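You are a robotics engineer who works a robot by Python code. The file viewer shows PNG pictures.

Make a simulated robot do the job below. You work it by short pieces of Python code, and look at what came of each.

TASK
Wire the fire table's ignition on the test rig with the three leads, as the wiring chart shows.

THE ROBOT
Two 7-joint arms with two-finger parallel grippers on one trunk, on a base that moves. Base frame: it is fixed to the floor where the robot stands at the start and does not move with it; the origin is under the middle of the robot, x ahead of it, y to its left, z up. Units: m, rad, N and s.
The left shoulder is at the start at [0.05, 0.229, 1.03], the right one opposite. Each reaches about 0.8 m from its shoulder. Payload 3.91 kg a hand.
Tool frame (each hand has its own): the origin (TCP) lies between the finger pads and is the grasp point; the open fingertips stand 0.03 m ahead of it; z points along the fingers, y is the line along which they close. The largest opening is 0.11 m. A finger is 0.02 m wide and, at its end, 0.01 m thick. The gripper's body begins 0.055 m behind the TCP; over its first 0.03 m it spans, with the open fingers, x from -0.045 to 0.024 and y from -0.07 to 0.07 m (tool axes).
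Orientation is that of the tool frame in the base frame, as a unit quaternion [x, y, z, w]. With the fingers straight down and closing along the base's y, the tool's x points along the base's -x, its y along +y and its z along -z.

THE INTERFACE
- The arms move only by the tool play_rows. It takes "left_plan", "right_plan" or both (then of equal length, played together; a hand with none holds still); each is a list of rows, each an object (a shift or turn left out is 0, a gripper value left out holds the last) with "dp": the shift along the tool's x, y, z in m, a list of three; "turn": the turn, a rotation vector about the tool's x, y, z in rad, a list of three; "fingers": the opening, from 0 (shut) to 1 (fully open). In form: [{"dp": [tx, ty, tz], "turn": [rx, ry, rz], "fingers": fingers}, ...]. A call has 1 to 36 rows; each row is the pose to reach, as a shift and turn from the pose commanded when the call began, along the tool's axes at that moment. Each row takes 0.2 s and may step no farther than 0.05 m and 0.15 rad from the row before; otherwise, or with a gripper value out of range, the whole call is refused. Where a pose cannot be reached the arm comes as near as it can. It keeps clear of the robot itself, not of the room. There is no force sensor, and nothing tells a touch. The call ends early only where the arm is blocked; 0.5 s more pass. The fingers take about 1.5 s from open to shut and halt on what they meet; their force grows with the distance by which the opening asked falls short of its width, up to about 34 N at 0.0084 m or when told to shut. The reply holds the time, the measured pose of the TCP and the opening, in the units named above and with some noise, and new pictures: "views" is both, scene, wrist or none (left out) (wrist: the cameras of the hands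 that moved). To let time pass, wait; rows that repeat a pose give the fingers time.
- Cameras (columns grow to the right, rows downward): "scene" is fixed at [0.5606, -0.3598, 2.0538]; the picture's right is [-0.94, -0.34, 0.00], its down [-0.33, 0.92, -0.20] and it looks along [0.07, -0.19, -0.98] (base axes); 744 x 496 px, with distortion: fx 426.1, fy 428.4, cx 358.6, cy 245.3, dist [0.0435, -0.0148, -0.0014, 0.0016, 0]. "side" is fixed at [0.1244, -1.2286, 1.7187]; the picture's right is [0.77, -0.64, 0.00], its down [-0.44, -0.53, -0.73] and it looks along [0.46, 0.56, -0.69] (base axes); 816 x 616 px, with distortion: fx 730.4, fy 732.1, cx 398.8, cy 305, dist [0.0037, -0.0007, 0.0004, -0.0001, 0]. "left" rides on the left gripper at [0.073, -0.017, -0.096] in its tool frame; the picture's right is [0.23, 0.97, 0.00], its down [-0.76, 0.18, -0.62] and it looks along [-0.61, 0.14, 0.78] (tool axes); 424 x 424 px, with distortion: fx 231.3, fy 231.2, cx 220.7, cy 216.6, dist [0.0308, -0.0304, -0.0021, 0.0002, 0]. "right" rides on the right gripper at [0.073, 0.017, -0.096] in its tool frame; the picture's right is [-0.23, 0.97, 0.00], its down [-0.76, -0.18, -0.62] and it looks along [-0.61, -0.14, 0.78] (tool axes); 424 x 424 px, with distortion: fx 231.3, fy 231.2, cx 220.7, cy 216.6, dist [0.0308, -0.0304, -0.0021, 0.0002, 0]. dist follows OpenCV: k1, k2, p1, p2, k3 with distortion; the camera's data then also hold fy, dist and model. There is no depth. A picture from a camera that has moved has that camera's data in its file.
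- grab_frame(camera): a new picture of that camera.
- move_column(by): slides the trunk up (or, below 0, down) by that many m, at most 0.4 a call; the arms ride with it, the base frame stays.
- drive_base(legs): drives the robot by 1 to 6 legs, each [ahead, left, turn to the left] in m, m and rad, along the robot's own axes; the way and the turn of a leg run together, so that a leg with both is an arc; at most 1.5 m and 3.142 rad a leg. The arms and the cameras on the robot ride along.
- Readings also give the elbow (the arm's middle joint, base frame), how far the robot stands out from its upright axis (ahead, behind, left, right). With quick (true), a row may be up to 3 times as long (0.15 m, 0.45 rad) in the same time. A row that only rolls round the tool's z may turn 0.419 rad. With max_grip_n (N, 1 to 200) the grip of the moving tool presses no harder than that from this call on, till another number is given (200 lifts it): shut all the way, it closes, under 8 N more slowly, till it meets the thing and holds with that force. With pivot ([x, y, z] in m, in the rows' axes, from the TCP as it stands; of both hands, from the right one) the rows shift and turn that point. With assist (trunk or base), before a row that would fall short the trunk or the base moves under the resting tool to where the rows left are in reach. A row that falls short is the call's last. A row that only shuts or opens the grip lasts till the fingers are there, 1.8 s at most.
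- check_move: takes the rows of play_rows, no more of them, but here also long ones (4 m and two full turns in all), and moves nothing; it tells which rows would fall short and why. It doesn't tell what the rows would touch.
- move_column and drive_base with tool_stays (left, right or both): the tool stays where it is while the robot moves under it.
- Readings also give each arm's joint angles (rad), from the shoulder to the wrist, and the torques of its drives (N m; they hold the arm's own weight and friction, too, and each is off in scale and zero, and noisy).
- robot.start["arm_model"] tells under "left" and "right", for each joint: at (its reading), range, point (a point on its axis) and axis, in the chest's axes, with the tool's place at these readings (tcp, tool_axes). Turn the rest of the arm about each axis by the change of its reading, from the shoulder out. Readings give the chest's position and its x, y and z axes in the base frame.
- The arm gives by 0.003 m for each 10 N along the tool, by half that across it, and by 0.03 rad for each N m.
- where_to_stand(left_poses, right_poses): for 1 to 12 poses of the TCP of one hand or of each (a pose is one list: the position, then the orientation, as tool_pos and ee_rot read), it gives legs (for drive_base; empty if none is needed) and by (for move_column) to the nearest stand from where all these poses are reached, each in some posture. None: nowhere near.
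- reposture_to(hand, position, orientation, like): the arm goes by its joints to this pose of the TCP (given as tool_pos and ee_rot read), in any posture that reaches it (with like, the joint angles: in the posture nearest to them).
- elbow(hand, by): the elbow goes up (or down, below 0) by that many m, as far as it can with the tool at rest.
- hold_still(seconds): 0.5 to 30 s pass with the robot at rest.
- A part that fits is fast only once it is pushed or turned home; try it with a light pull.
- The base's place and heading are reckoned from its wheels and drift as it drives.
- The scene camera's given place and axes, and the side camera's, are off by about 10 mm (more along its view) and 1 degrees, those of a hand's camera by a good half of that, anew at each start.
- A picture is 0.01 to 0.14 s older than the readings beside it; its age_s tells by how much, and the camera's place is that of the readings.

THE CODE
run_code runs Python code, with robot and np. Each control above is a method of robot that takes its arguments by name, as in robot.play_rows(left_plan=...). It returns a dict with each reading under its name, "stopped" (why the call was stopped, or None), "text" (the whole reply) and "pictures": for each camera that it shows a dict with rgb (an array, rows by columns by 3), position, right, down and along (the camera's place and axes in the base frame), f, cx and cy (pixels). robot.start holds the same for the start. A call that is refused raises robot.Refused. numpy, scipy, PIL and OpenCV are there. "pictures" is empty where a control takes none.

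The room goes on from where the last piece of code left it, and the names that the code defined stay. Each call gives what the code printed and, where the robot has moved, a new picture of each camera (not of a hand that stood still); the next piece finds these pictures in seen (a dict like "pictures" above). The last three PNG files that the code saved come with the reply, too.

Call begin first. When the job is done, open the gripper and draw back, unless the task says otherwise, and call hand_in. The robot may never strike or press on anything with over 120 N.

Request:
begin()

```text
The code runs in /workdir/runs/start0.
t: 0.0
left_tool_pos: [0.4112, -0.0641, 1.1743]
left_ee_rot: [0.001, 1.0, 0.0, -0.001]
left_gripper_width: 0.11
left_joint angles: [2.267, -0.129, -1.463, 0.84, -1.021, 2.011, -2.009]
left_joint torques: [11.76, 3.51, 3.41, -2.81, 0.07, -0.01, 0.0]
left_elbow: [0.2809, 0.1711, 1.2263]
right_tool_pos: [0.3241, -0.3542, 1.0878]
right_ee_rot: [0.0, 1.0, 0.0, -0.001]
right_gripper_width: 0.1098
right_joint angles: [-0.028, 2.084, 0.539, 1.89, -0.904, 1.822, -2.583]
right_joint torques: [5.29, 7.72, 5.16, -3.52, -0.05, 0.04, 0.0]
right_elbow: [0.071, -0.4955, 1.1911]
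trunk travel left (down, up): [-0.25, 0.253]
robot x, y, heading: [-0.0005, 0.0004, 0.001]
stands out: [0.457, 0.295, 0.295, 0.567]
chest position: [-0.0003, 0.0015, 1.0305]
chest axes: [[1.0, 0.0, 0.0], [0.0, 1.0, 0.0], [0.0, 0.0, 1.0]]
at 0 s; pictures: scene, right, left, side
```

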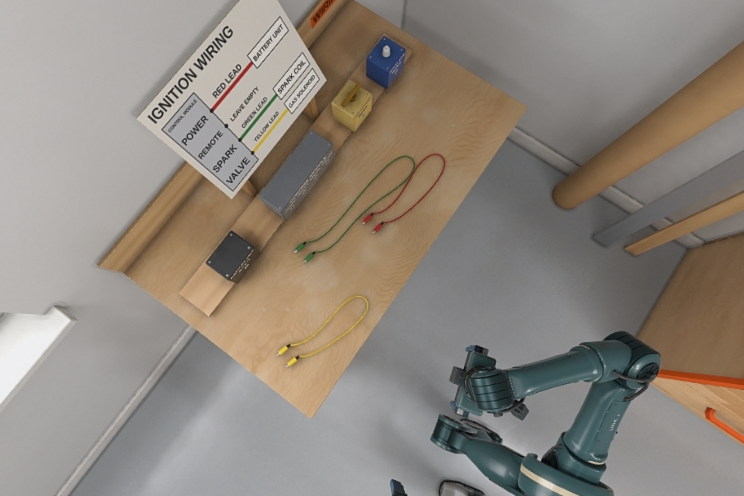

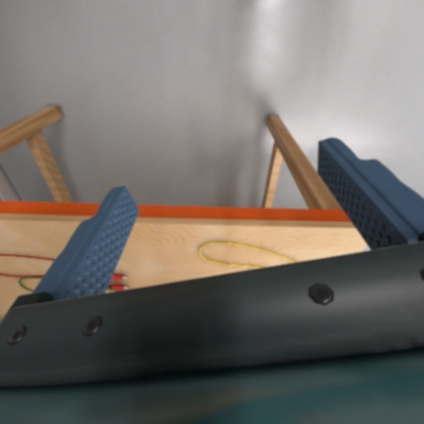

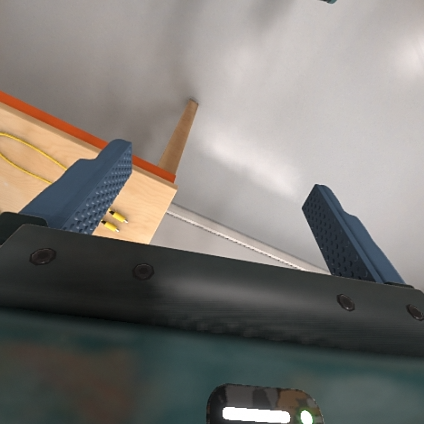

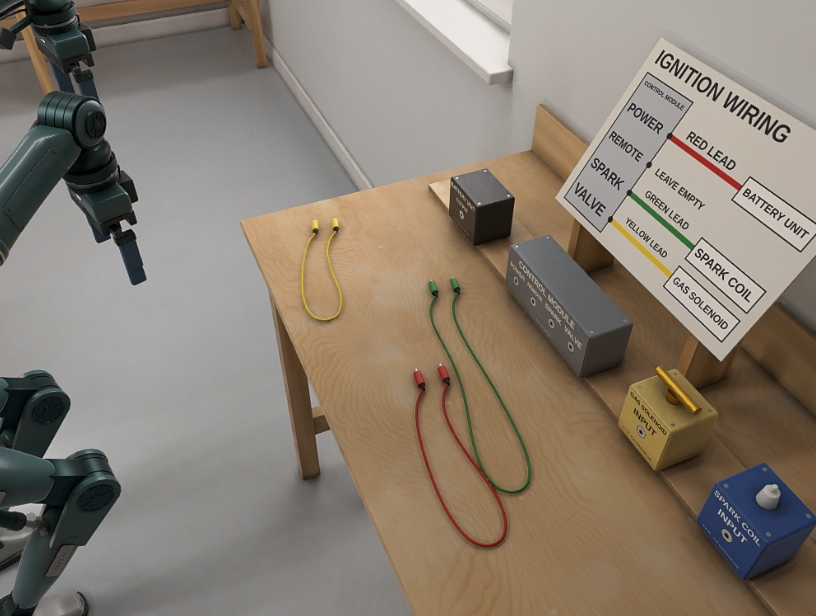

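```python
import cv2, json
from PIL import Image
s=robot.start
print(s.keys())
for k,v in s.items():
    if k not in('pictures',): print(k, v)
for c,p in s['pictures'].items():
    print(c,{k:(v if k!='rgb' else v.shape) for k,v in p.items()})
def crop(img,x0,y0,x1,y1,sc,name):
    im=cv2.resize(img[y0:y1,x0:x1],None,fx=sc,fy=sc,interpolation=cv2.INTER_CUBIC)
    Image.fromarray(im).save(name)
crop(s['pictures']['side']['rgb'],400,140,816,600,2.5,'a.png')
crop(s['pictures']['scene']['rgb'],150,20,470,400,3,'b.png')
```

```text
dict_keys(['stopped', 'text', 't', 'left_tool_pos', 'left_ee_rot', 'left_gripper_width', 'left_joint angles', 'left_joint torques', 'left_elbow', 'right_tool_pos', 'right_ee_rot', 'right_gripper_width', 'right_joint angles', 'right_joint torques', 'right_elbow', 'trunk travel left (down, up)', 'robot x, y, heading', 'stands out', 'chest position', 'chest axes', 'pictures', 'arm_model'])
stopped None
text t: 0.0
left_tool_pos: [0.4112, -0.0641, 1.1743]
left_ee_rot: [0.001, 1.0, 0.0, -0.001]
left_gripper_width: 0.11
left_joint angles: [2.267, -0.129, -1.463, 0.84, -1.021, 2.011, -2.009]
left_joint torques: [11.76, 3.51, 3.41, -2.81, 0.07, -0.01, 0.0]
left_elbow: [0.2809, 0.1711, 1.2263]
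right_tool_pos: [0.3241, -0.3542, 1.0878]
right_ee_rot: [0.0, 1.0, 0.0, -0.001]
right_gripper_width: 0.1098
right_joint angles: [-0.028, 2.084, 0.539, 1.89, -0.904, 1.822, -2.583]
right_joint torques: [5.29, 7.72, 5.16, -3.52, -0.05, 0.04, 0.0]
right_elbow: [0.071, -0.4955, 1.1911]
trunk travel left (down, up): [-0.25, 0.253]
robot x, y, heading: [-0.0005, 0.0004, 0.001]
stands out: [0.457, 0.295, 0.295, 0.567]
chest position: [-0.0003, 0.0015, 1.0305]
chest axes: [[1.0, 0.0, 0.0], [0.0, 1.0, 0.0], [0.0, 0.0, 1.0]]
t 0.0
left_tool_pos [0.4112, -0.0641, 1.1743]
left_ee_rot [0.001, 1.0, 0.0, -0.001]
left_gripper_width 0.11
left_joint angles [2.267, -0.129, -1.463, 0.84, -1.021, 2.011, -2.009]
left_joint torques [11.76, 3.51, 3.41, -2.81, 0.07, -0.01, 0.0]
left_elbow [0.2809, 0.1711, 1.2263]
right_tool_pos [0.3241, -0.3542, 1.0878]
right_ee_rot [0.0, 1.0, 0.0, -0.001]
right_gripper_width 0.1098
right_joint angles [-0.028, 2.084, 0.539, 1.89, -0.904, 1.822, -2.583]
right_joint torques [5.29, 7.72, 5.16, -3.52, -0.05, 0.04, 0.0]
right_elbow [0.071, -0.4955, 1.1911]
trunk travel left (down, up) [-0.25, 0.253]
robot x, y, heading [-0.0005, 0.0004, 0.001]
stands out [0.457, 0.295, 0.295, 0.567]
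chest position [-0.0003, 0.0015, 1.0305]
chest axes [[1.0, 0.0, 0.0], [0.0, 1.0, 0.0], [0.0, 0.0, 1.0]]
arm_model {'left': {'at': [2.26683, -0.12881, -1.46293, 0.83915, -1.02137, 2.00992, -2.00905], 'range': [[-1.15192, 2.96706], [-0.40143, 2.56563], [-2.56563, 2.56563], [0.03491, 2.51327], [-2.86234, 2.86234], [-2.00713, 2.00713], [-3.00197, 3.00197]], 'point': [[0.05, 0.1646, 0.0], [0.05, 0.229, 0.0], [0.1208, 0.2171, 0.0591], [0.2826, 0.1695, 0.1971], [0.333, 0.1021, 0.2474], [0.4114, -0.0651, 0.3342], [0.4114, -0.0651, 0.2792]], 'axis': [[0.0, -1.0, 0.0], [-0.6412, 0.0, 0.7674], [-0.7611, 0.1284, -0.6358], [0.6268, -0.1068, -0.7718], [-0.3842, 0.8194, -0.4254], [0.9054, 0.4246, 0.0001], [-0.0002, 0.0002, 1.0]], 'slides': [False, False, False, False, False, False, False], 'tcp': [0.4114, -0.0651, 0.1442], 'tool_axes': [[-1.0, -0.0003, -0.0002], [-0.0003, 1.0, -0.0002], [0.0002, -0.0002, -1.0]]}, 'right': {'at': [-0.0281, 2.08445, 0.54, 1.88949, -0.90426, 1.82212, -2.58291], 'range': [[-1.15192, 2.96706], [-0.40143, 2.56563], [-2.56563, 2.56563], [0.03491, 2.51327], [-2.86234, 2.86234], [-2.00713, 2.00713], [-3.00197, 3.00197]], 'point': [[0.05, -0.1646, 0.0], [0.05, -0.229, 0.0], [0.0513, -0.31, 0.0457], [0.0717, -0.494, 0.1607], [0.1563, -0.4597, 0.1965], [0.3239, -0.3551, 0.2472], [0.3239, -0.3551, 0.1922]], 'axis': [[0.0, -1.0, 0.0], [-0.9996, 0.0, 0.0281], [0.0138, -0.871, 0.4911], [-0.4929, 0.4214, 0.7612], [0.8218, 0.5128, 0.2482], [-0.5293, 0.8484, -0.0003], [-0.0002, -0.0005, -1.0]], 'slides': [False, False, False, False, False, False, False], 'tcp': [0.3239, -0.3551, 0.0572], 'tool_axes': [[-1.0, 0.0008, 0.0002], [0.0008, 1.0, -0.0005], [-0.0002, -0.0005, -1.0]]}}
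scene {'position': array([ 0.5606, -0.3598,  2.0538]), 'right': array([-0.9398, -0.3418,  0.    ]), 'down': array([-0.3348,  0.9206, -0.2012]), 'along': array([ 0.0688, -0.1891, -0.9796]), 'f': 426.1, 'cx': 358.6, 'cy': 245.3, 'fy': 428.4, 'dist': array([ 0.0435, -0.0148, -0.0014,  0.0016,  0.    ]), 'model': 'radial', 'age_s': 0.018, 'rgb': (496, 744, 3)}
right {'position': array([ 0.2514, -0.3374,  1.1834]), 'right': array([2.276e-01, 9.738e-01, 7.000e-04]), 'down': array([ 0.7615, -0.1785,  0.6231]), 'along': array([ 0.6069, -0.1413, -0.7821]), 'f': 231.3, 'cx': 220.7, 'cy': 216.6, 'fy': 231.2, 'dist': array([ 0.0308, -0.0304, -0.0021,  0.0002,  0.    ]), 'model': 'radial', 'age_s': 0.026, 'rgb': (424, 424, 3)}
left {'position': array([ 0.3387, -0.0826,  1.2691]), 'right': array([-0.2285,  0.9736,  0.0015]), 'down': array([0.7615, 0.1777, 0.6232]), 'along': array([ 0.6065,  0.1436, -0.7821]), 'f': 231.3, 'cx': 220.7, 'cy': 216.6, 'fy': 231.2, 'dist': array([ 0.0308, -0.0304, -0.0021,  0.0002,  0.    ]), 'model': 'radial', 'age_s': 0.029, 'rgb': (424, 424, 3)}
side {'position': array([ 0.1244, -1.2286,  1.7187]), 'right': array([ 0.7705, -0.6374,  0.    ]), 'down': array([-0.4377, -0.5291, -0.7269]), 'along': array([ 0.4633,  0.5601, -0.6867]), 'f': 730.4, 'cx': 398.8, 'cy': 305.0, 'fy': 732.1, 'dist': array([ 0.0037, -0.0007,  0.0004, -0.0001,  0.    ]), 'model': 'radial', 'age_s': 0.034, 'rgb': (616, 816, 3)}
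at 0 s; pictures: a.png, b.png
```

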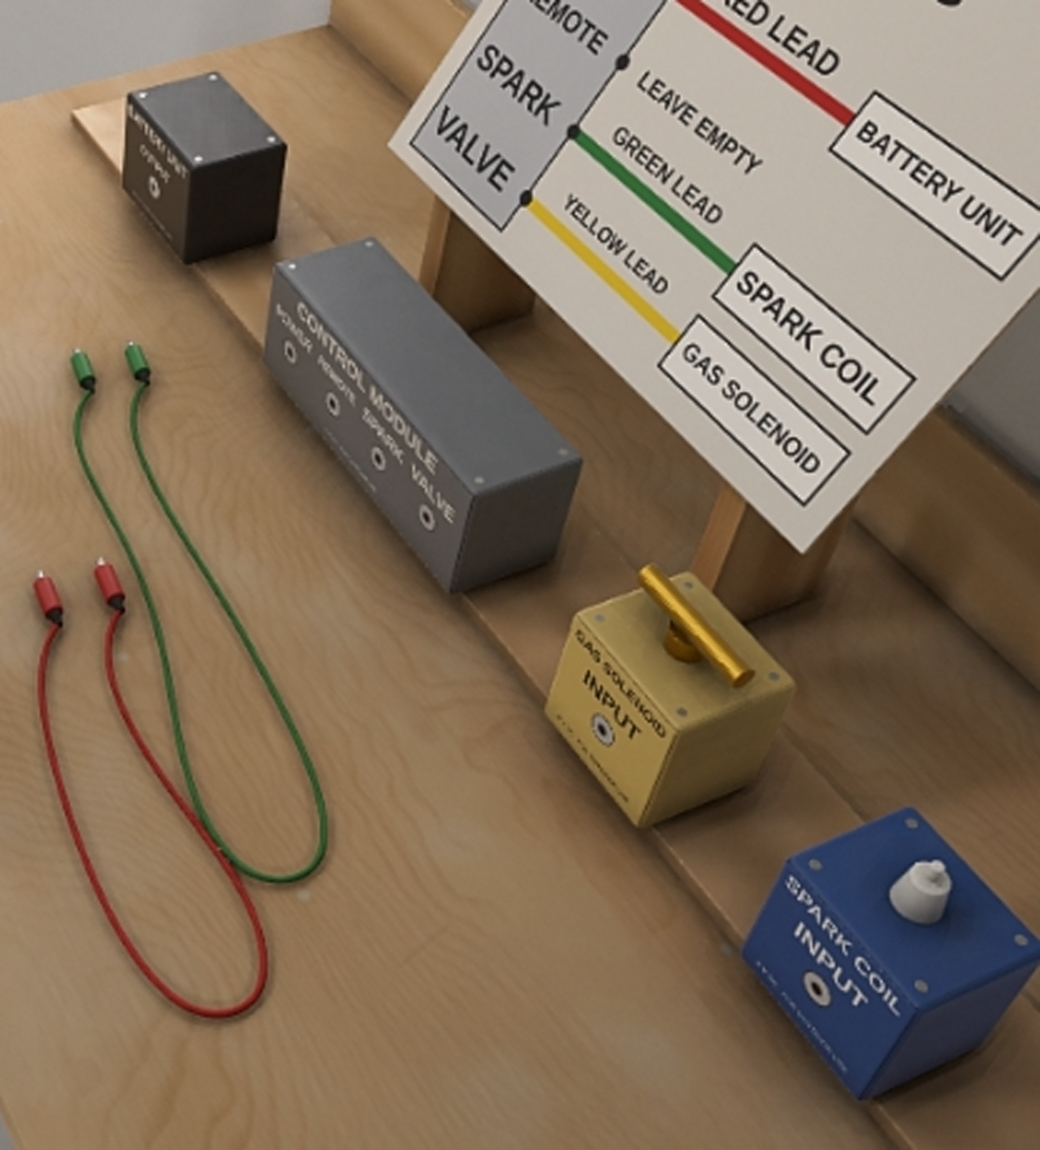

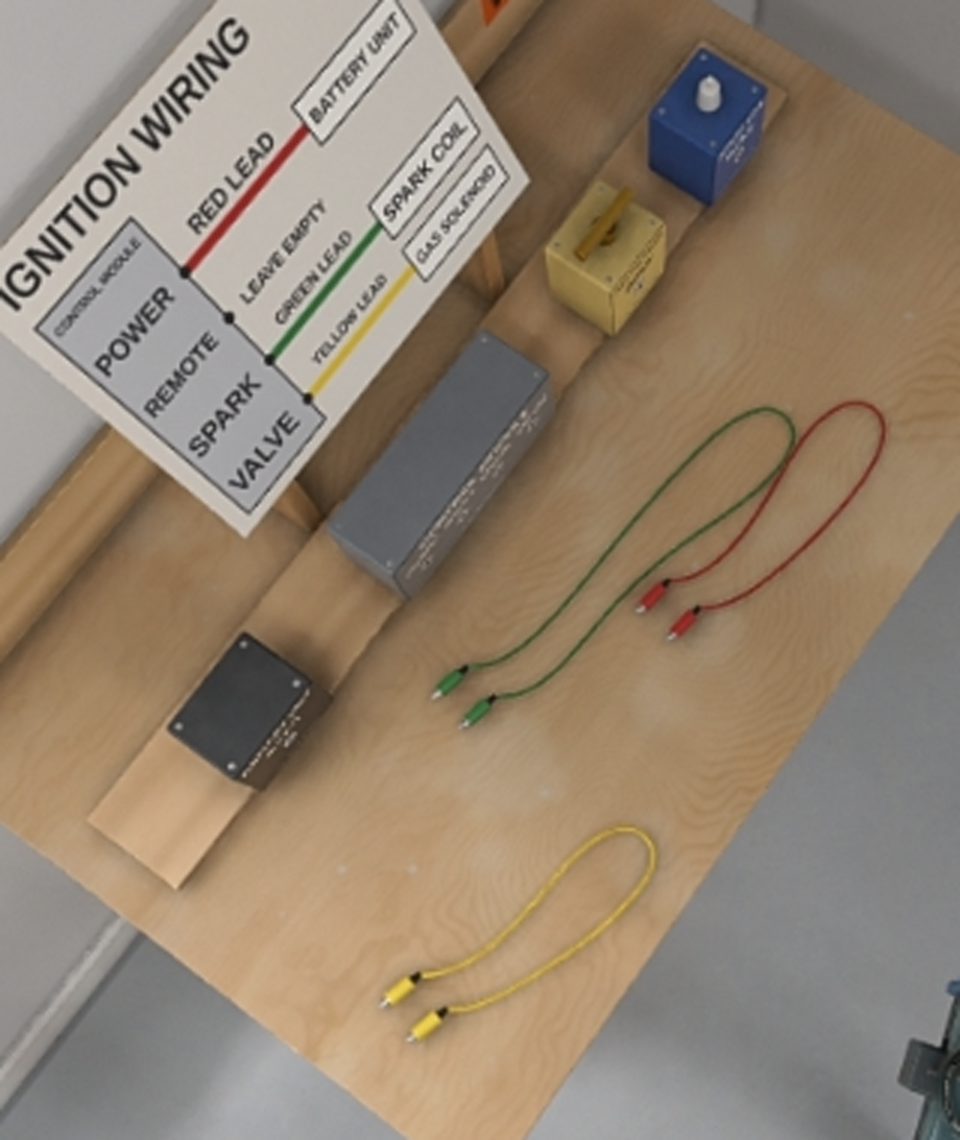

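```python
from scipy.spatial.transform import Rotation as R
np.set_printoptions(precision=4,suppress=True,linewidth=160)
def Kof(p): return np.array([[p['f'],0,p['cx']],[0,p.get('fy',p['f']),p['cy']],[0,0,1.]])
def ray(p,uv):
    n=cv2.undistortPoints(np.array([[uv]],float),Kof(p),np.array(p['dist'],float))[0,0]
    d=n[0]*np.array(p['right'])+n[1]*np.array(p['down'])+np.array(p['along'])
    return np.array(p['position'],float),d/np.linalg.norm(d)
def proj(p,X):
    X=np.atleast_2d(X)-p['position']
    C=np.stack([X@p['right'],X@p['down'],X@p['along']],1)
    return cv2.projectPoints(C,np.zeros(3),np.zeros(3),Kof(p),np.array(p['dist'],float))[0][:,0]
def tri(rs):
    A=np.zeros((3,3));b=np.zeros(3)
    for o,d in rs:
        M=np.eye(3)-np.outer(d,d);A+=M;b+=M@o
    X=np.linalg.solve(A,b)
    return X,[round(float(np.linalg.norm(np.cross(X-o,d))),4) for o,d in rs]
def onz(p,uv,z):
    o,d=ray(p,uv);return o+d*(z-o[2])/d[2]
P0=s['pictures']
sc=lambda u,v:(150+(u+.5)/3-.5,20+(v+.5)/3-.5)
sd=lambda u,v:(400+(u+.5)/2.5-.5,140+(v+.5)/2.5-.5)
pairs={'batLF':(sc(232,766),sd(143,96)),'batRF':(sc(296,684),sd(199,159)),'batLB':(sc(178,726),sd(214,78)),'batRB':(sc(245,643),sd(271,140)),
'cmLF':(sc(390,563),sd(292,266)),'cmRF':(sc(538,375),sd(479,481)),'cmLB':(sc(338,526),sd(371,243)),'cmRB':(sc(486,340),sd(563,452)),
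'coiltip':(sc(708,82),sd(935,866)),
'g1':(sc(450,683),sd(137,360)),'g2':(sc(477,713),sd(83,368)),'r1':(sc(653,596),sd(109,580)),'r2':(sc(684,623),sd(48,595)),
'y1':(sc(401,990),(335.5,225)),'y2':(sc(427,1025),(315,226)),'tablecorner':((311,417),(241,221)),
'chartBL':(sc(246,537),sd(388,146)),'chartBR':(sc(530,181),sd(803,553)),'chartTL':((137,119),(662,38)),
'railLF':(sc(177,888),sd(72,110))}
for k,(a,b) in pairs.items():
    print(k,*tri([ray(P0['scene'],a),ray(P0['side'],b)]))
```

```text
batLF [ 0.9476 -0.3887  0.9379] [0.0119, 0.0119]
batRF [ 0.9231 -0.4751  0.9383] [0.0116, 0.0116]
batLB [ 1.0066 -0.4052  0.9373] [0.012, 0.012]
batRB [ 0.9794 -0.4936  0.9397] [0.0111, 0.0111]
cmLF [ 0.8848 -0.6061  0.9401] [0.0103, 0.0103]
cmRF [ 0.8213 -0.8202  0.9426] [0.0092, 0.0092]
cmLB [ 0.9433 -0.6231  0.94  ] [0.0115, 0.0115]
cmRB [ 0.8796 -0.8365  0.9422] [0.0094, 0.0094]
coiltip [ 0.7648 -1.1369  0.9711] [0.0065, 0.0065]
g1 [ 0.8129 -0.5352  0.8477] [0.0113, 0.0113]
g2 [ 0.7778 -0.5167  0.8476] [0.0112, 0.0112]
r1 [ 0.6564 -0.6807  0.8527] [0.0095, 0.0095]
r2 [ 0.619  -0.6655  0.8525] [0.0093, 0.0093]
y1 [ 0.752  -0.2545  0.8446] [0.013, 0.013]
y2 [ 0.7176 -0.2341  0.8472] [0.0128, 0.0128]
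tablecorner [ 0.6179 -0.1187  0.8414] [0.0131, 0.0131]
chartBL [ 1.0056 -0.5788  0.9684] [0.0107, 0.0107]
chartBR [ 0.8885 -0.9851  0.9721] [0.0084, 0.0084]
chartTL [ 1.1545 -0.62    1.2268] [0.0109, 0.0109]
railLF [ 0.9813 -0.2698  0.849 ] [0.0135, 0.0135]
at 0 s; pictures: none, as the robot has not moved
```

```python
r=robot.drive_base(legs=[[0,0,-0.288],[0.18,-0.30,0]])
print(r['text'])
```

```text
t: 4.2
left_tool_pos: [0.465, -0.5163, 1.1747]
left_ee_rot: [0.145, 0.989, 0.001, 0.001]
left_gripper_width: 0.11
left_joint angles: [2.267, -0.129, -1.463, 0.84, -1.021, 2.011, -2.009]
left_joint torques: [11.82, 3.89, 3.52, -2.46, 0.06, -0.08, 0.02]
left_elbow: [0.4095, -0.2545, 1.2251]
right_tool_pos: [0.2982, -0.7701, 1.0865]
right_ee_rot: [0.146, 0.989, 0.001, 0.0]
right_gripper_width: 0.1098
right_joint angles: [-0.028, 2.084, 0.539, 1.89, -0.904, 1.822, -2.583]
right_joint torques: [5.36, 8.26, 5.19, -3.51, -0.07, 0.04, 0.01]
right_elbow: [0.0174, -0.831, 1.1913]
trunk travel left (down, up): [-0.25, 0.253]
robot x, y, heading: [0.0907, -0.3384, -0.288]
stands out: [0.456, 0.295, 0.295, 0.567]
chest position: [0.0902, -0.3366, 1.0302]
chest axes: [[0.9577, -0.2877, 0.0003], [0.2877, 0.9577, -0.0002], [-0.0002, 0.0003, 1.0]]
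at 4 s; pictures: scene, right, left, side
```

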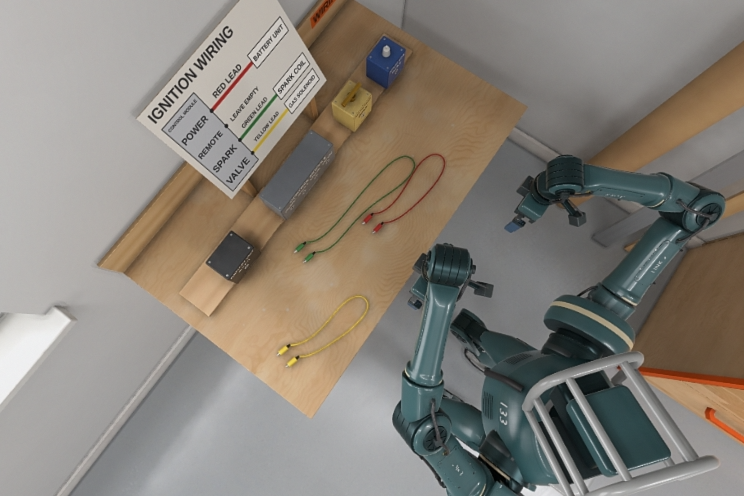

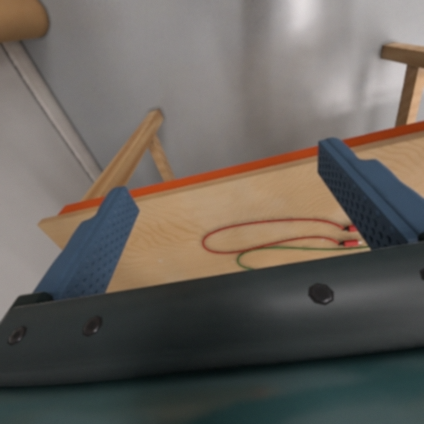

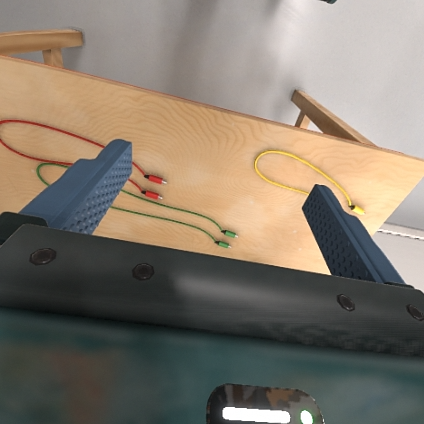

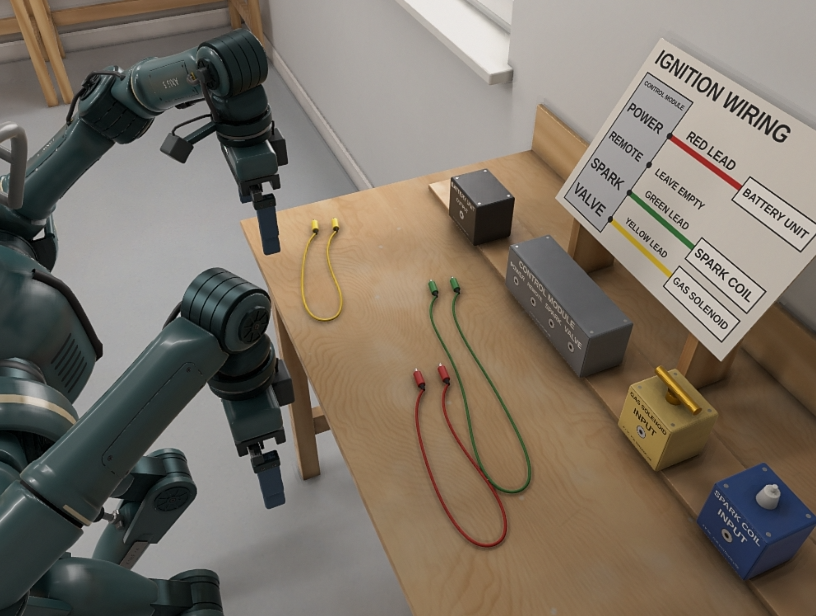

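```python
import time, pickle
TH=-0.288
RT=R.from_euler('z',TH).as_matrix()   # table frame -> base
def T2B(p): return RT@np.array(p,float)
def B2T(p): return np.array(p,float)@RT
ST={'r':r}
def upd(r):
    ST['r']=r
    if r.get('stopped'): print('STOPPED:',r['stopped'])
    return r
def pose(h,r=None):
    r=r or ST['r']
    return np.array(r[h+'_tool_pos']),R.from_quat(r[h+'_ee_rot']).as_matrix()
def ori(yaw,tilt,roll=0):
    # tool -x looks along table yaw (deg); fingers lean forward by tilt
    R0=np.diag([-1.,1,-1])
    return RT@R.from_euler('z',yaw,degrees=True).as_matrix()@R.from_euler('x',roll,degrees=True).as_matrix()@R.from_euler('y',-tilt,degrees=True).as_matrix()@R0
def mkrows(p0,R0,wps,step=0.04,ast=0.12):
    rows=[];pa,Ra=p0,R0
    for pb,Rb in wps:
        rv=R.from_matrix(Ra.T@Rb).as_rotvec()
        n=max(1,int(np.ceil(max(np.linalg.norm(pb-pa)/step,np.linalg.norm(rv)/ast))))
        for i in range(1,n+1):
            p=pa+(pb-pa)*i/n;Rm=Ra@R.from_rotvec(rv*i/n).as_matrix()
            rows.append({'dp':(R0.T@(p-p0)).tolist(),'turn':R.from_matrix(R0.T@Rm).as_rotvec().tolist()})
        pa,Ra=pb,Rb
    return rows
def show(h,r=None):
    r=r or ST['r'];p,Rm=pose(h,r)
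    print(h,'T',B2T(p),'z',B2T(Rm[:,2]),'-x',B2T(-Rm[:,0]),'w',r[h+'_gripper_width'],'q',r[h+'_joint angles'],'elb',B2T(r[h+'_elbow']),'t',r['t'])
def go(h,wps,step=0.04,ast=0.12,fingers=None,views='none',**kw):
    p0,R0=pose(h);rows=mkrows(p0,R0,wps,step,ast)
    assert len(rows)<=36,len(rows)
    if fingers is not None:
        for x in rows:x['fingers']=fingers
    r=upd(robot.play_rows(**{h+'_plan':rows},views=views,**kw))
    p,Rm=pose(h);e=np.linalg.norm(p-wps[-1][0]);a=np.linalg.norm(R.from_matrix(Rm.T@wps[-1][1]).as_rotvec())
    if e>0.004 or a>0.025: print('OFF',e,a,r['text'][:400])
    return r
def chk(h,wps):
    p0,R0=pose(h);rows=mkrows(p0,R0,wps)
    return robot.check_move(**{h+'_plan':rows})
AM=robot.start['arm_model']
def fk(h,q):
    m=AM[h];Rm=np.eye(3);t=np.zeros(3);pts=[]
    for i in range(7):
        a=np.array(m['axis'][i]);a/=np.linalg.norm(a);pt=np.array(m['point'][i])
        pts.append(Rm@pt+t)
        Ri=R.from_rotvec(a*(q[i]-m['at'][i])).as_matrix()
        t=Rm@(pt-Ri@pt)+t;Rm=Rm@Ri
    return Rm@np.array(m['tcp'])+t,Rm@np.array(m['tool_axes']).T,pts
def chest(r=None):
    r=r or ST['r'];return np.array(r['chest position']),np.array(r['chest axes']).T
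r=upd(robot.drive_base(legs=[[0.18,-0.15,0]]))
print(r['text']);show('left');show('right')
c,C=chest()
for h in('left','right'):
    p,Rm,_=fk(h,r[h+'_joint angles']);print(c+C@p,r[h+'_tool_pos'])
print(ori(0,20))
```

```text
t: 6.5
left_tool_pos: [0.5939, -0.713, 1.1728]
left_ee_rot: [0.146, 0.989, -0.001, 0.0]
left_gripper_width: 0.11
left_joint angles: [2.267, -0.129, -1.463, 0.84, -1.021, 2.011, -2.009]
left_joint torques: [11.77, 3.79, 3.36, -2.71, 0.05, -0.02, -0.01]
left_elbow: [0.538, -0.448, 1.2279]
right_tool_pos: [0.4268, -0.9639, 1.0869]
right_ee_rot: [0.147, 0.989, 0.001, 0.0]
right_gripper_width: 0.1098
right_joint angles: [-0.028, 2.084, 0.539, 1.89, -0.904, 1.822, -2.583]
right_joint torques: [5.42, 7.91, 5.25, -3.45, -0.05, 0.04, -0.02]
right_elbow: [0.1458, -1.0235, 1.1903]
trunk travel left (down, up): [-0.25, 0.253]
robot x, y, heading: [0.2183, -0.5311, -0.292]
stands out: [0.457, 0.295, 0.295, 0.567]
chest position: [0.218, -0.5314, 1.0302]
chest axes: [[0.9572, -0.2895, -0.0001], [0.2895, 0.9572, 0.0002], [0.0001, -0.0002, 1.0]]
left T [ 0.772  -0.5149  1.1728] z [ 0.0003 -0.002  -1.    ] -x [ 1.     -0.0051  0.0003] w 0.11 q [2.267, -0.129, -1.463, 0.84, -1.021, 2.011, -2.009] elb [ 0.6431 -0.2767  1.2279] t 6.5
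right T [ 0.683  -0.803   1.0869] z [-0.0003  0.002  -1.    ] -x [ 1.     -0.0071 -0.0003] w 0.1098 q [-0.028, 2.084, 0.539, 1.89, -0.904, 1.822, -2.583] elb [ 0.4305 -0.9399  1.1903] t 6.5
[ 0.5926 -0.7127  1.1742] [0.5939, -0.713, 1.1728]
[ 0.4251 -0.9651  1.0869] [0.4268, -0.9639, 1.0869]
[[-0.901   0.284   0.3279]
 [ 0.2669  0.9588 -0.0971]
 [-0.342   0.     -0.9397]]
at 6 s; pictures: scene, right, left, side
```

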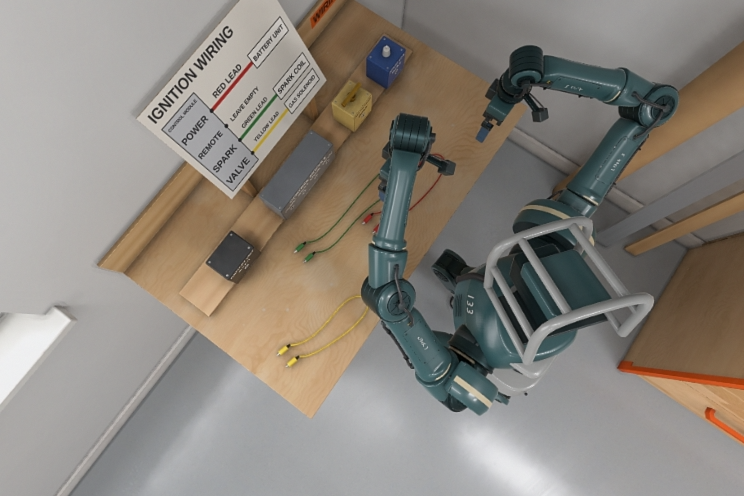

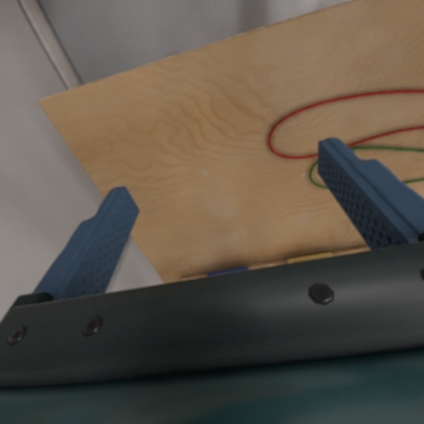

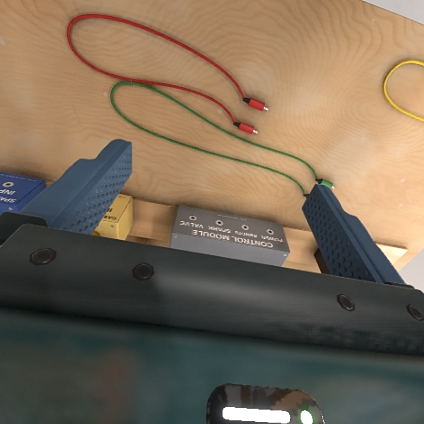

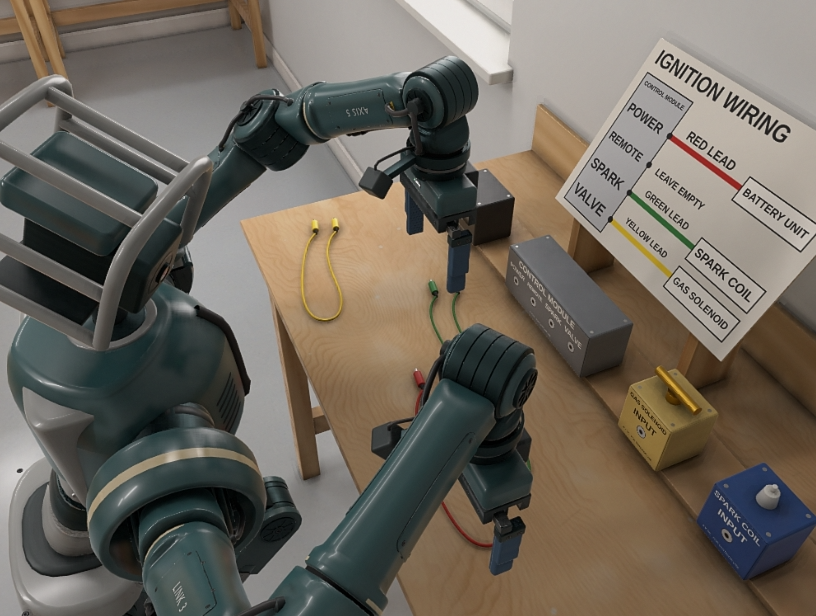

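```python
for nm,p,o in [('bat',(0.99,-0.149,0.915),ori(0,20)),('pow',(0.99,-0.36,0.915),ori(0,20)),('valve',(0.99,-0.525,0.915),ori(0,20)),('gr',(0.82,-0.475,0.875),ori(90,20))]:
    print(nm,chk('left',[(T2B((0.85,-0.42,1.0)),ori(0,20)),(T2B(p),o)])['text'][:600])
r=go('left',[(T2B((0.88,-0.44,1.0)),ori(0,20))],views='wrist');show('left')
print(r['pictures']['left'].keys())
```

```text
bat every row is in reach
pow every row is in reach
valve every row is in reach
gr every row is in reach
left T [ 0.8799 -0.44    1.0018] z [ 0.3438  0.0041 -0.939 ] -x [ 0.939  -0.0003  0.3438] w 0.11 q [2.058, 0.229, -1.756, 1.454, -1.422, 1.44, -1.934] elb [ 0.6836 -0.1717  1.1715] t 8.1
dict_keys(['position', 'right', 'down', 'along', 'f', 'cx', 'cy', 'fy', 'dist', 'model', 'age_s', 'rgb'])
at 8 s; pictures: scene, left, side
```

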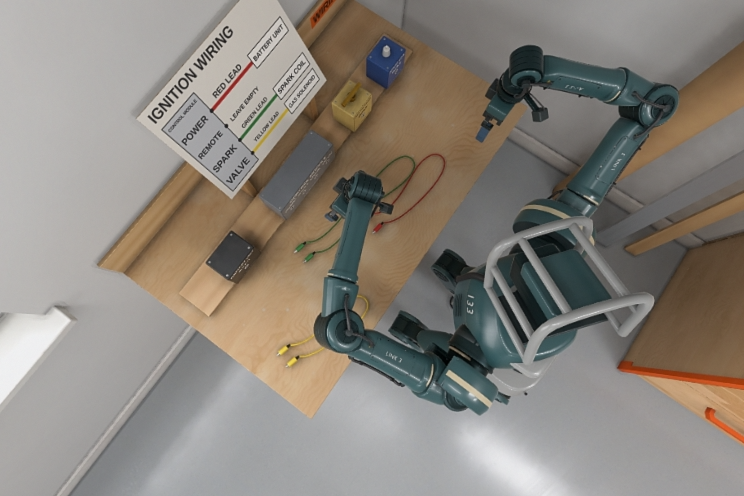

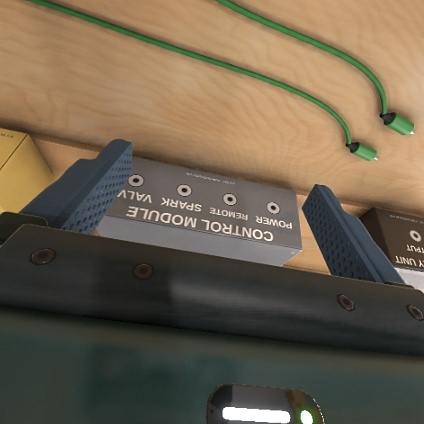

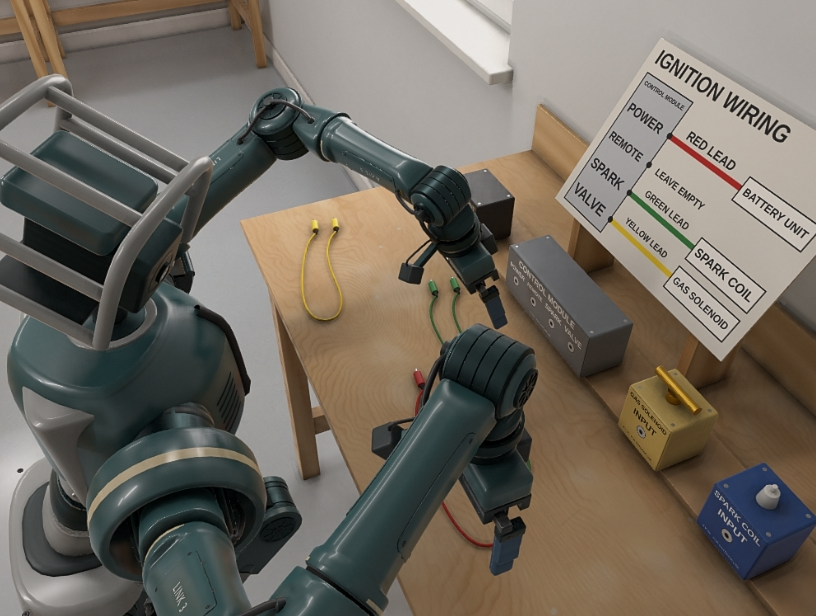

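```python
SH=[]
def snap(h,n=3,tag=''):
    # picture plus averaged tool pose
    ps=[];qs=[];js=[];ims=[]
    for i in range(n):
        g=robot.grab_frame(camera=h)
        if h+'_tool_pos' in g: ST['r']=g
        p=g['pictures'][h];ims.append(p['rgb'].astype(float))
        ps.append(np.array(p['position']));qs.append(np.stack([p['right'],p['down'],p['along']],1))
    p=dict(p);p['rgb']=np.mean(ims,0).round().astype(np.uint8);p['position']=np.mean(ps,0)
    M=R.from_matrix(np.array(qs)).mean().as_matrix();p['right'],p['down'],p['along']=M.T
    p['h']=h;p['tag']=tag;p['sd']=(np.std(ps,0),np.std(R.from_matrix(np.array(qs)@M.T).as_rotvec(),0));p['g']={k:v for k,v in g.items() if k!='pictures'}
    SH.append(p);return p
p=snap('left',5);print(p['g'],p['sd'])
o=[]
for uv in[(273.5,208),(230,199.5),(184,190),(136,180)]:
    print(B2T(onz(p,uv,0.89)))
crop(p['rgb'],90,120,424,300,3.5,'a.png')
```

```text
{'stopped': None, 'text': 'taken', 'taken': ''} (array([0., 0., 0.]), array([0., 0., 0.]))
[ 1.0143 -0.3476  0.89  ]
[ 1.0138 -0.4067  0.89  ]
[ 1.0125 -0.4656  0.89  ]
[ 1.0112 -0.5229  0.89  ]
at 8 s; pictures: a.png
```

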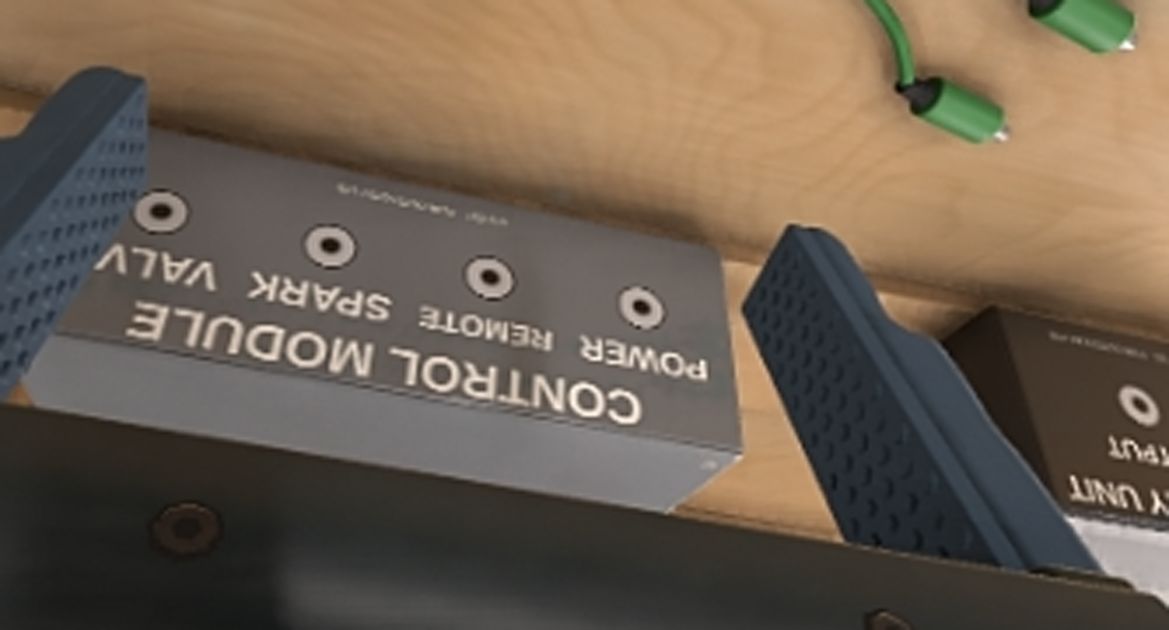

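```python
def snap(h,n=2,tag=''):
    ims=[]
    for i in range(n):
        p=robot.grab_frame(camera=h)['pictures'][h];ims.append(p['rgb'].astype(float))
    p=dict(p);p['rgb']=np.mean(ims,0).round().astype(np.uint8);p['h']=h;p['tag']=tag;p['r']={k:v for k,v in ST['r'].items() if k!='pictures'}
    SH.append(p);return p
SH.clear();snap('left',tag='cal')
cal=[((0.93,-0.44,0.94),(0,25,0)),((0.93,-0.37,0.93),(0,25,0)),((0.91,-0.36,0.95),(-25,30,0)),((0.92,-0.44,0.99),(0,10,0)),((0.90,-0.44,0.94),(0,45,0)),((0.91,-0.50,0.94),(25,30,0)),((0.92,-0.42,0.96),(0,25,18)),((0.92,-0.45,0.96),(0,25,-18)),((0.90,-0.50,0.97),(55,25,0)),((0.93,-0.26,0.95),(0,25,0)),((0.94,-0.15,0.93),(0,25,0))]
for p,o in cal:
    go('left',[(T2B(p),ori(*o))]);r=upd(robot.hold_still(seconds=0.5));q=snap('left',tag='cal')
    tp,tR=pose('left');print(tR.T@(q['position']-tp),tR.T@q['along'],tR.T@q['right'],B2T(tp))
def sheet(ps,cols,name,sc=1):
    ims=[p['rgb'] if isinstance(p,dict) else p for p in ps]
    while len(ims)%cols: ims.append(np.zeros_like(ims[0]))
    im=np.vstack([np.hstack(ims[i:i+cols]) for i in range(0,len(ims),cols)])
    Image.fromarray(cv2.resize(im,None,fx=sc,fy=sc,interpolation=cv2.INTER_CUBIC)).save(name)
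sheet([p['rgb'][:300] for p in SH],3,'a.png')
show('left')
```

```text
[ 0.0723 -0.0192 -0.0958] [-0.6075  0.1411  0.7816] [0.2274 0.9738 0.0009] [ 0.9307 -0.4393  0.9391]
[ 0.0725 -0.0162 -0.0934] [-0.6064  0.1402  0.7827] [0.2271 0.9739 0.0015] [ 0.9288 -0.3718  0.9314]
[ 0.0731 -0.0176 -0.0949] [-0.6069  0.1447  0.7815] [ 0.2298  0.9732 -0.0017] [ 0.9105 -0.3593  0.9481]
[ 0.0718 -0.0178 -0.0942] [-0.6066  0.1413  0.7823] [0.2284 0.9736 0.0012] [ 0.9189 -0.4398  0.9915]
[ 0.0729 -0.0183 -0.0942] [-0.6071  0.1428  0.7818] [ 0.2277  0.9738 -0.0011] [ 0.9    -0.4388  0.9402]
[ 0.0734 -0.0166 -0.0963] [-0.6073  0.1401  0.782 ] [0.2271 0.9739 0.0018] [ 0.9116 -0.501   0.9379]
[ 0.0722 -0.0178 -0.0952] [-0.6072  0.1428  0.7816] [ 0.2265  0.974  -0.0018] [ 0.9182 -0.4193  0.9605]
[ 0.0733 -0.0167 -0.096 ] [-0.6056  0.1401  0.7834] [0.2263 0.974  0.0007] [ 0.9215 -0.4504  0.9602]
[ 0.0737 -0.0167 -0.0947] [-0.607   0.1423  0.7818] [ 0.2271  0.974  -0.001 ] [ 0.9005 -0.5002  0.9717]
OFF 0.004018094993298766 0.007940659923069039 t: 27.2
left_tool_pos: [0.8188, -0.5122, 0.9463]
left_ee_rot: [0.14, 0.965, -0.031, 0.218]
left_gripper_width: 0.11
left_joint angles: [2.005, 0.684, -1.895, 1.632, -1.6, 1.244, -2.183]
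left_joint torques: [13.23, -1.62, 6.02, -2.14, -0.36, -0.28, 0.05]
left_elbow: [0.61, -0.2184, 1.1299]
right_tool_pos: [0.4269, -0.9644, 1.0869]
right_ee_rot: [0.147, 0.989, 0.001, 0.0]
right_gripper_width: 0.1098
[ 0.0726 -0.0181 -0.097 ] [-0.607   0.14    0.7824] [0.2267 0.974  0.0016] [ 0.9306 -0.2585  0.9461]
[ 0.0725 -0.0165 -0.0952] [-0.6083  0.1422  0.7809] [ 0.2263  0.974  -0.0011] [ 0.9376 -0.1495  0.932 ]
left T [ 0.9376 -0.1495  0.932 ] z [ 0.4211 -0.0073 -0.907 ] -x [ 0.907  -0.0043  0.4212] w 0.11 q [1.984, 0.911, -1.925, 1.585, -1.588, 1.197, -2.463] elb [0.6016 0.0147 1.1046] t 29.2
at 29 s; pictures: scene, left, side, a.png
```

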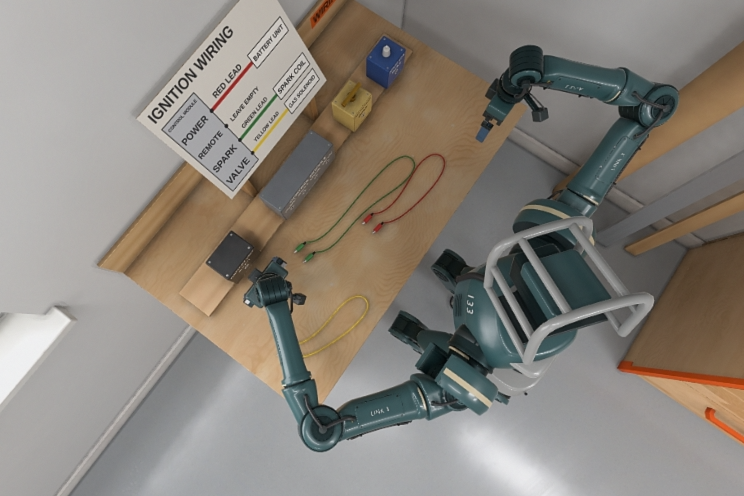

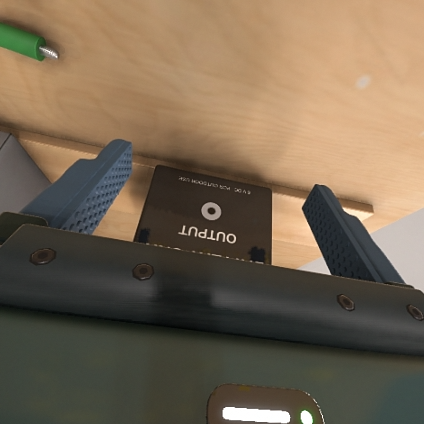

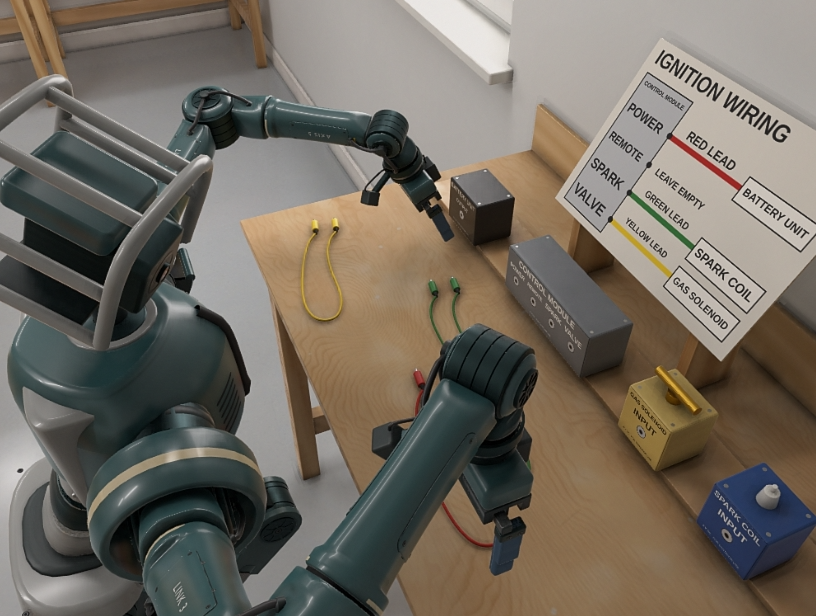

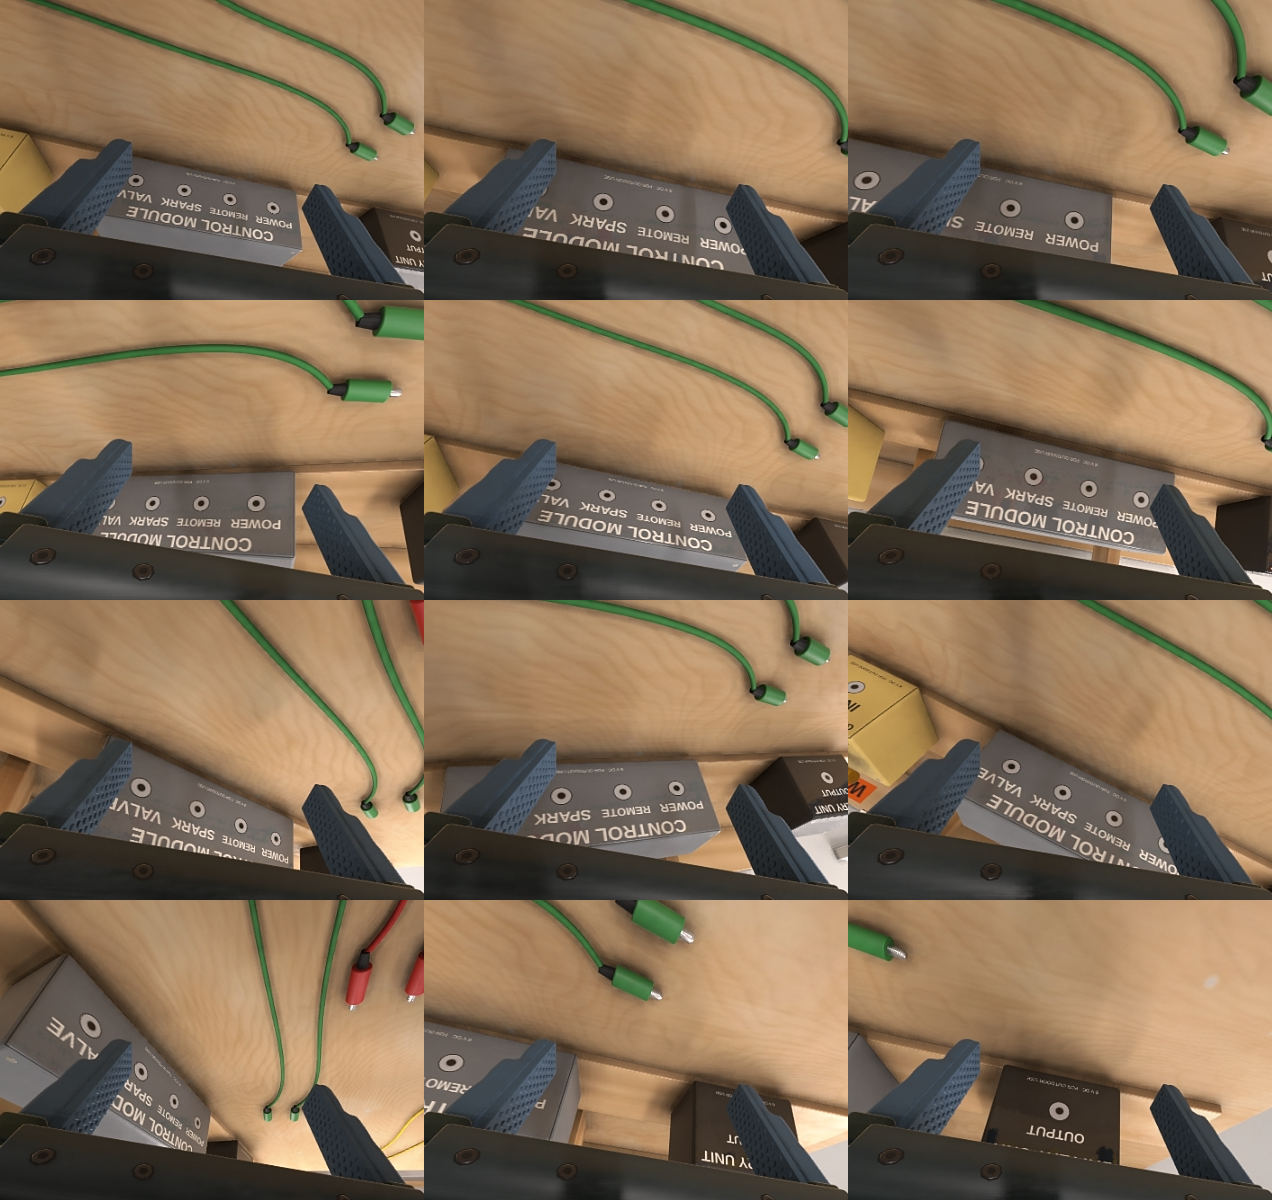

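```python
from scipy.optimize import least_squares
from scipy import ndimage as ndi
CORR={'left':np.zeros(6),'right':np.zeros(6)}
def cc(p,x=None):
    x=CORR[p['h']] if x is None else x
    M=np.stack([p['right'],p['down'],p['along']],1);M=R.from_matrix(M).as_matrix()
    q=dict(p);q['position']=p['position']+M@x[:3];M=M@R.from_rotvec(x[3:6]).as_matrix()
    q['right'],q['down'],q['along']=M.T;return q
def rect(q,c,e1,e2,half=0.016,res=0.0001):
    n=int(half/res);g=np.arange(-n,n+1)*res
    A,B=np.meshgrid(g,g);X=c+A[...,None]*e1+B[...,None]*e2
    uv=proj(q,X.reshape(-1,3)).reshape(len(g),len(g),2).astype(np.float32)
    return cv2.remap(q['rgb'],uv[...,0],uv[...,1],cv2.INTER_CUBIC),g
eL=T2B((0,1,0));eN=T2B((1,0,0));eZ=np.array([0,0,1.])
SOCK={'power':T2B((1.014,-0.3476,0.89)),'remote':T2B((1.0138,-0.4067,0.89)),'spark':T2B((1.0125,-0.4656,0.89)),'valve':T2B((1.0112,-0.5229,0.89))}
SOCK['bat']=onz(SH[11],(211,211),0.89);print(B2T(SOCK['bat']))
tiles=[]
for p in SH:
    tiles.append(np.vstack([cv2.resize(rect(cc(p),SOCK[k],-eL,-eZ,0.02)[0],(100,100),interpolation=cv2.INTER_AREA) for k in SOCK]))
Image.fromarray(np.hstack(tiles)).save('a.png')
```

```text
[ 1.0148 -0.1466  0.89  ]
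at 29 s; pictures: a.png
```

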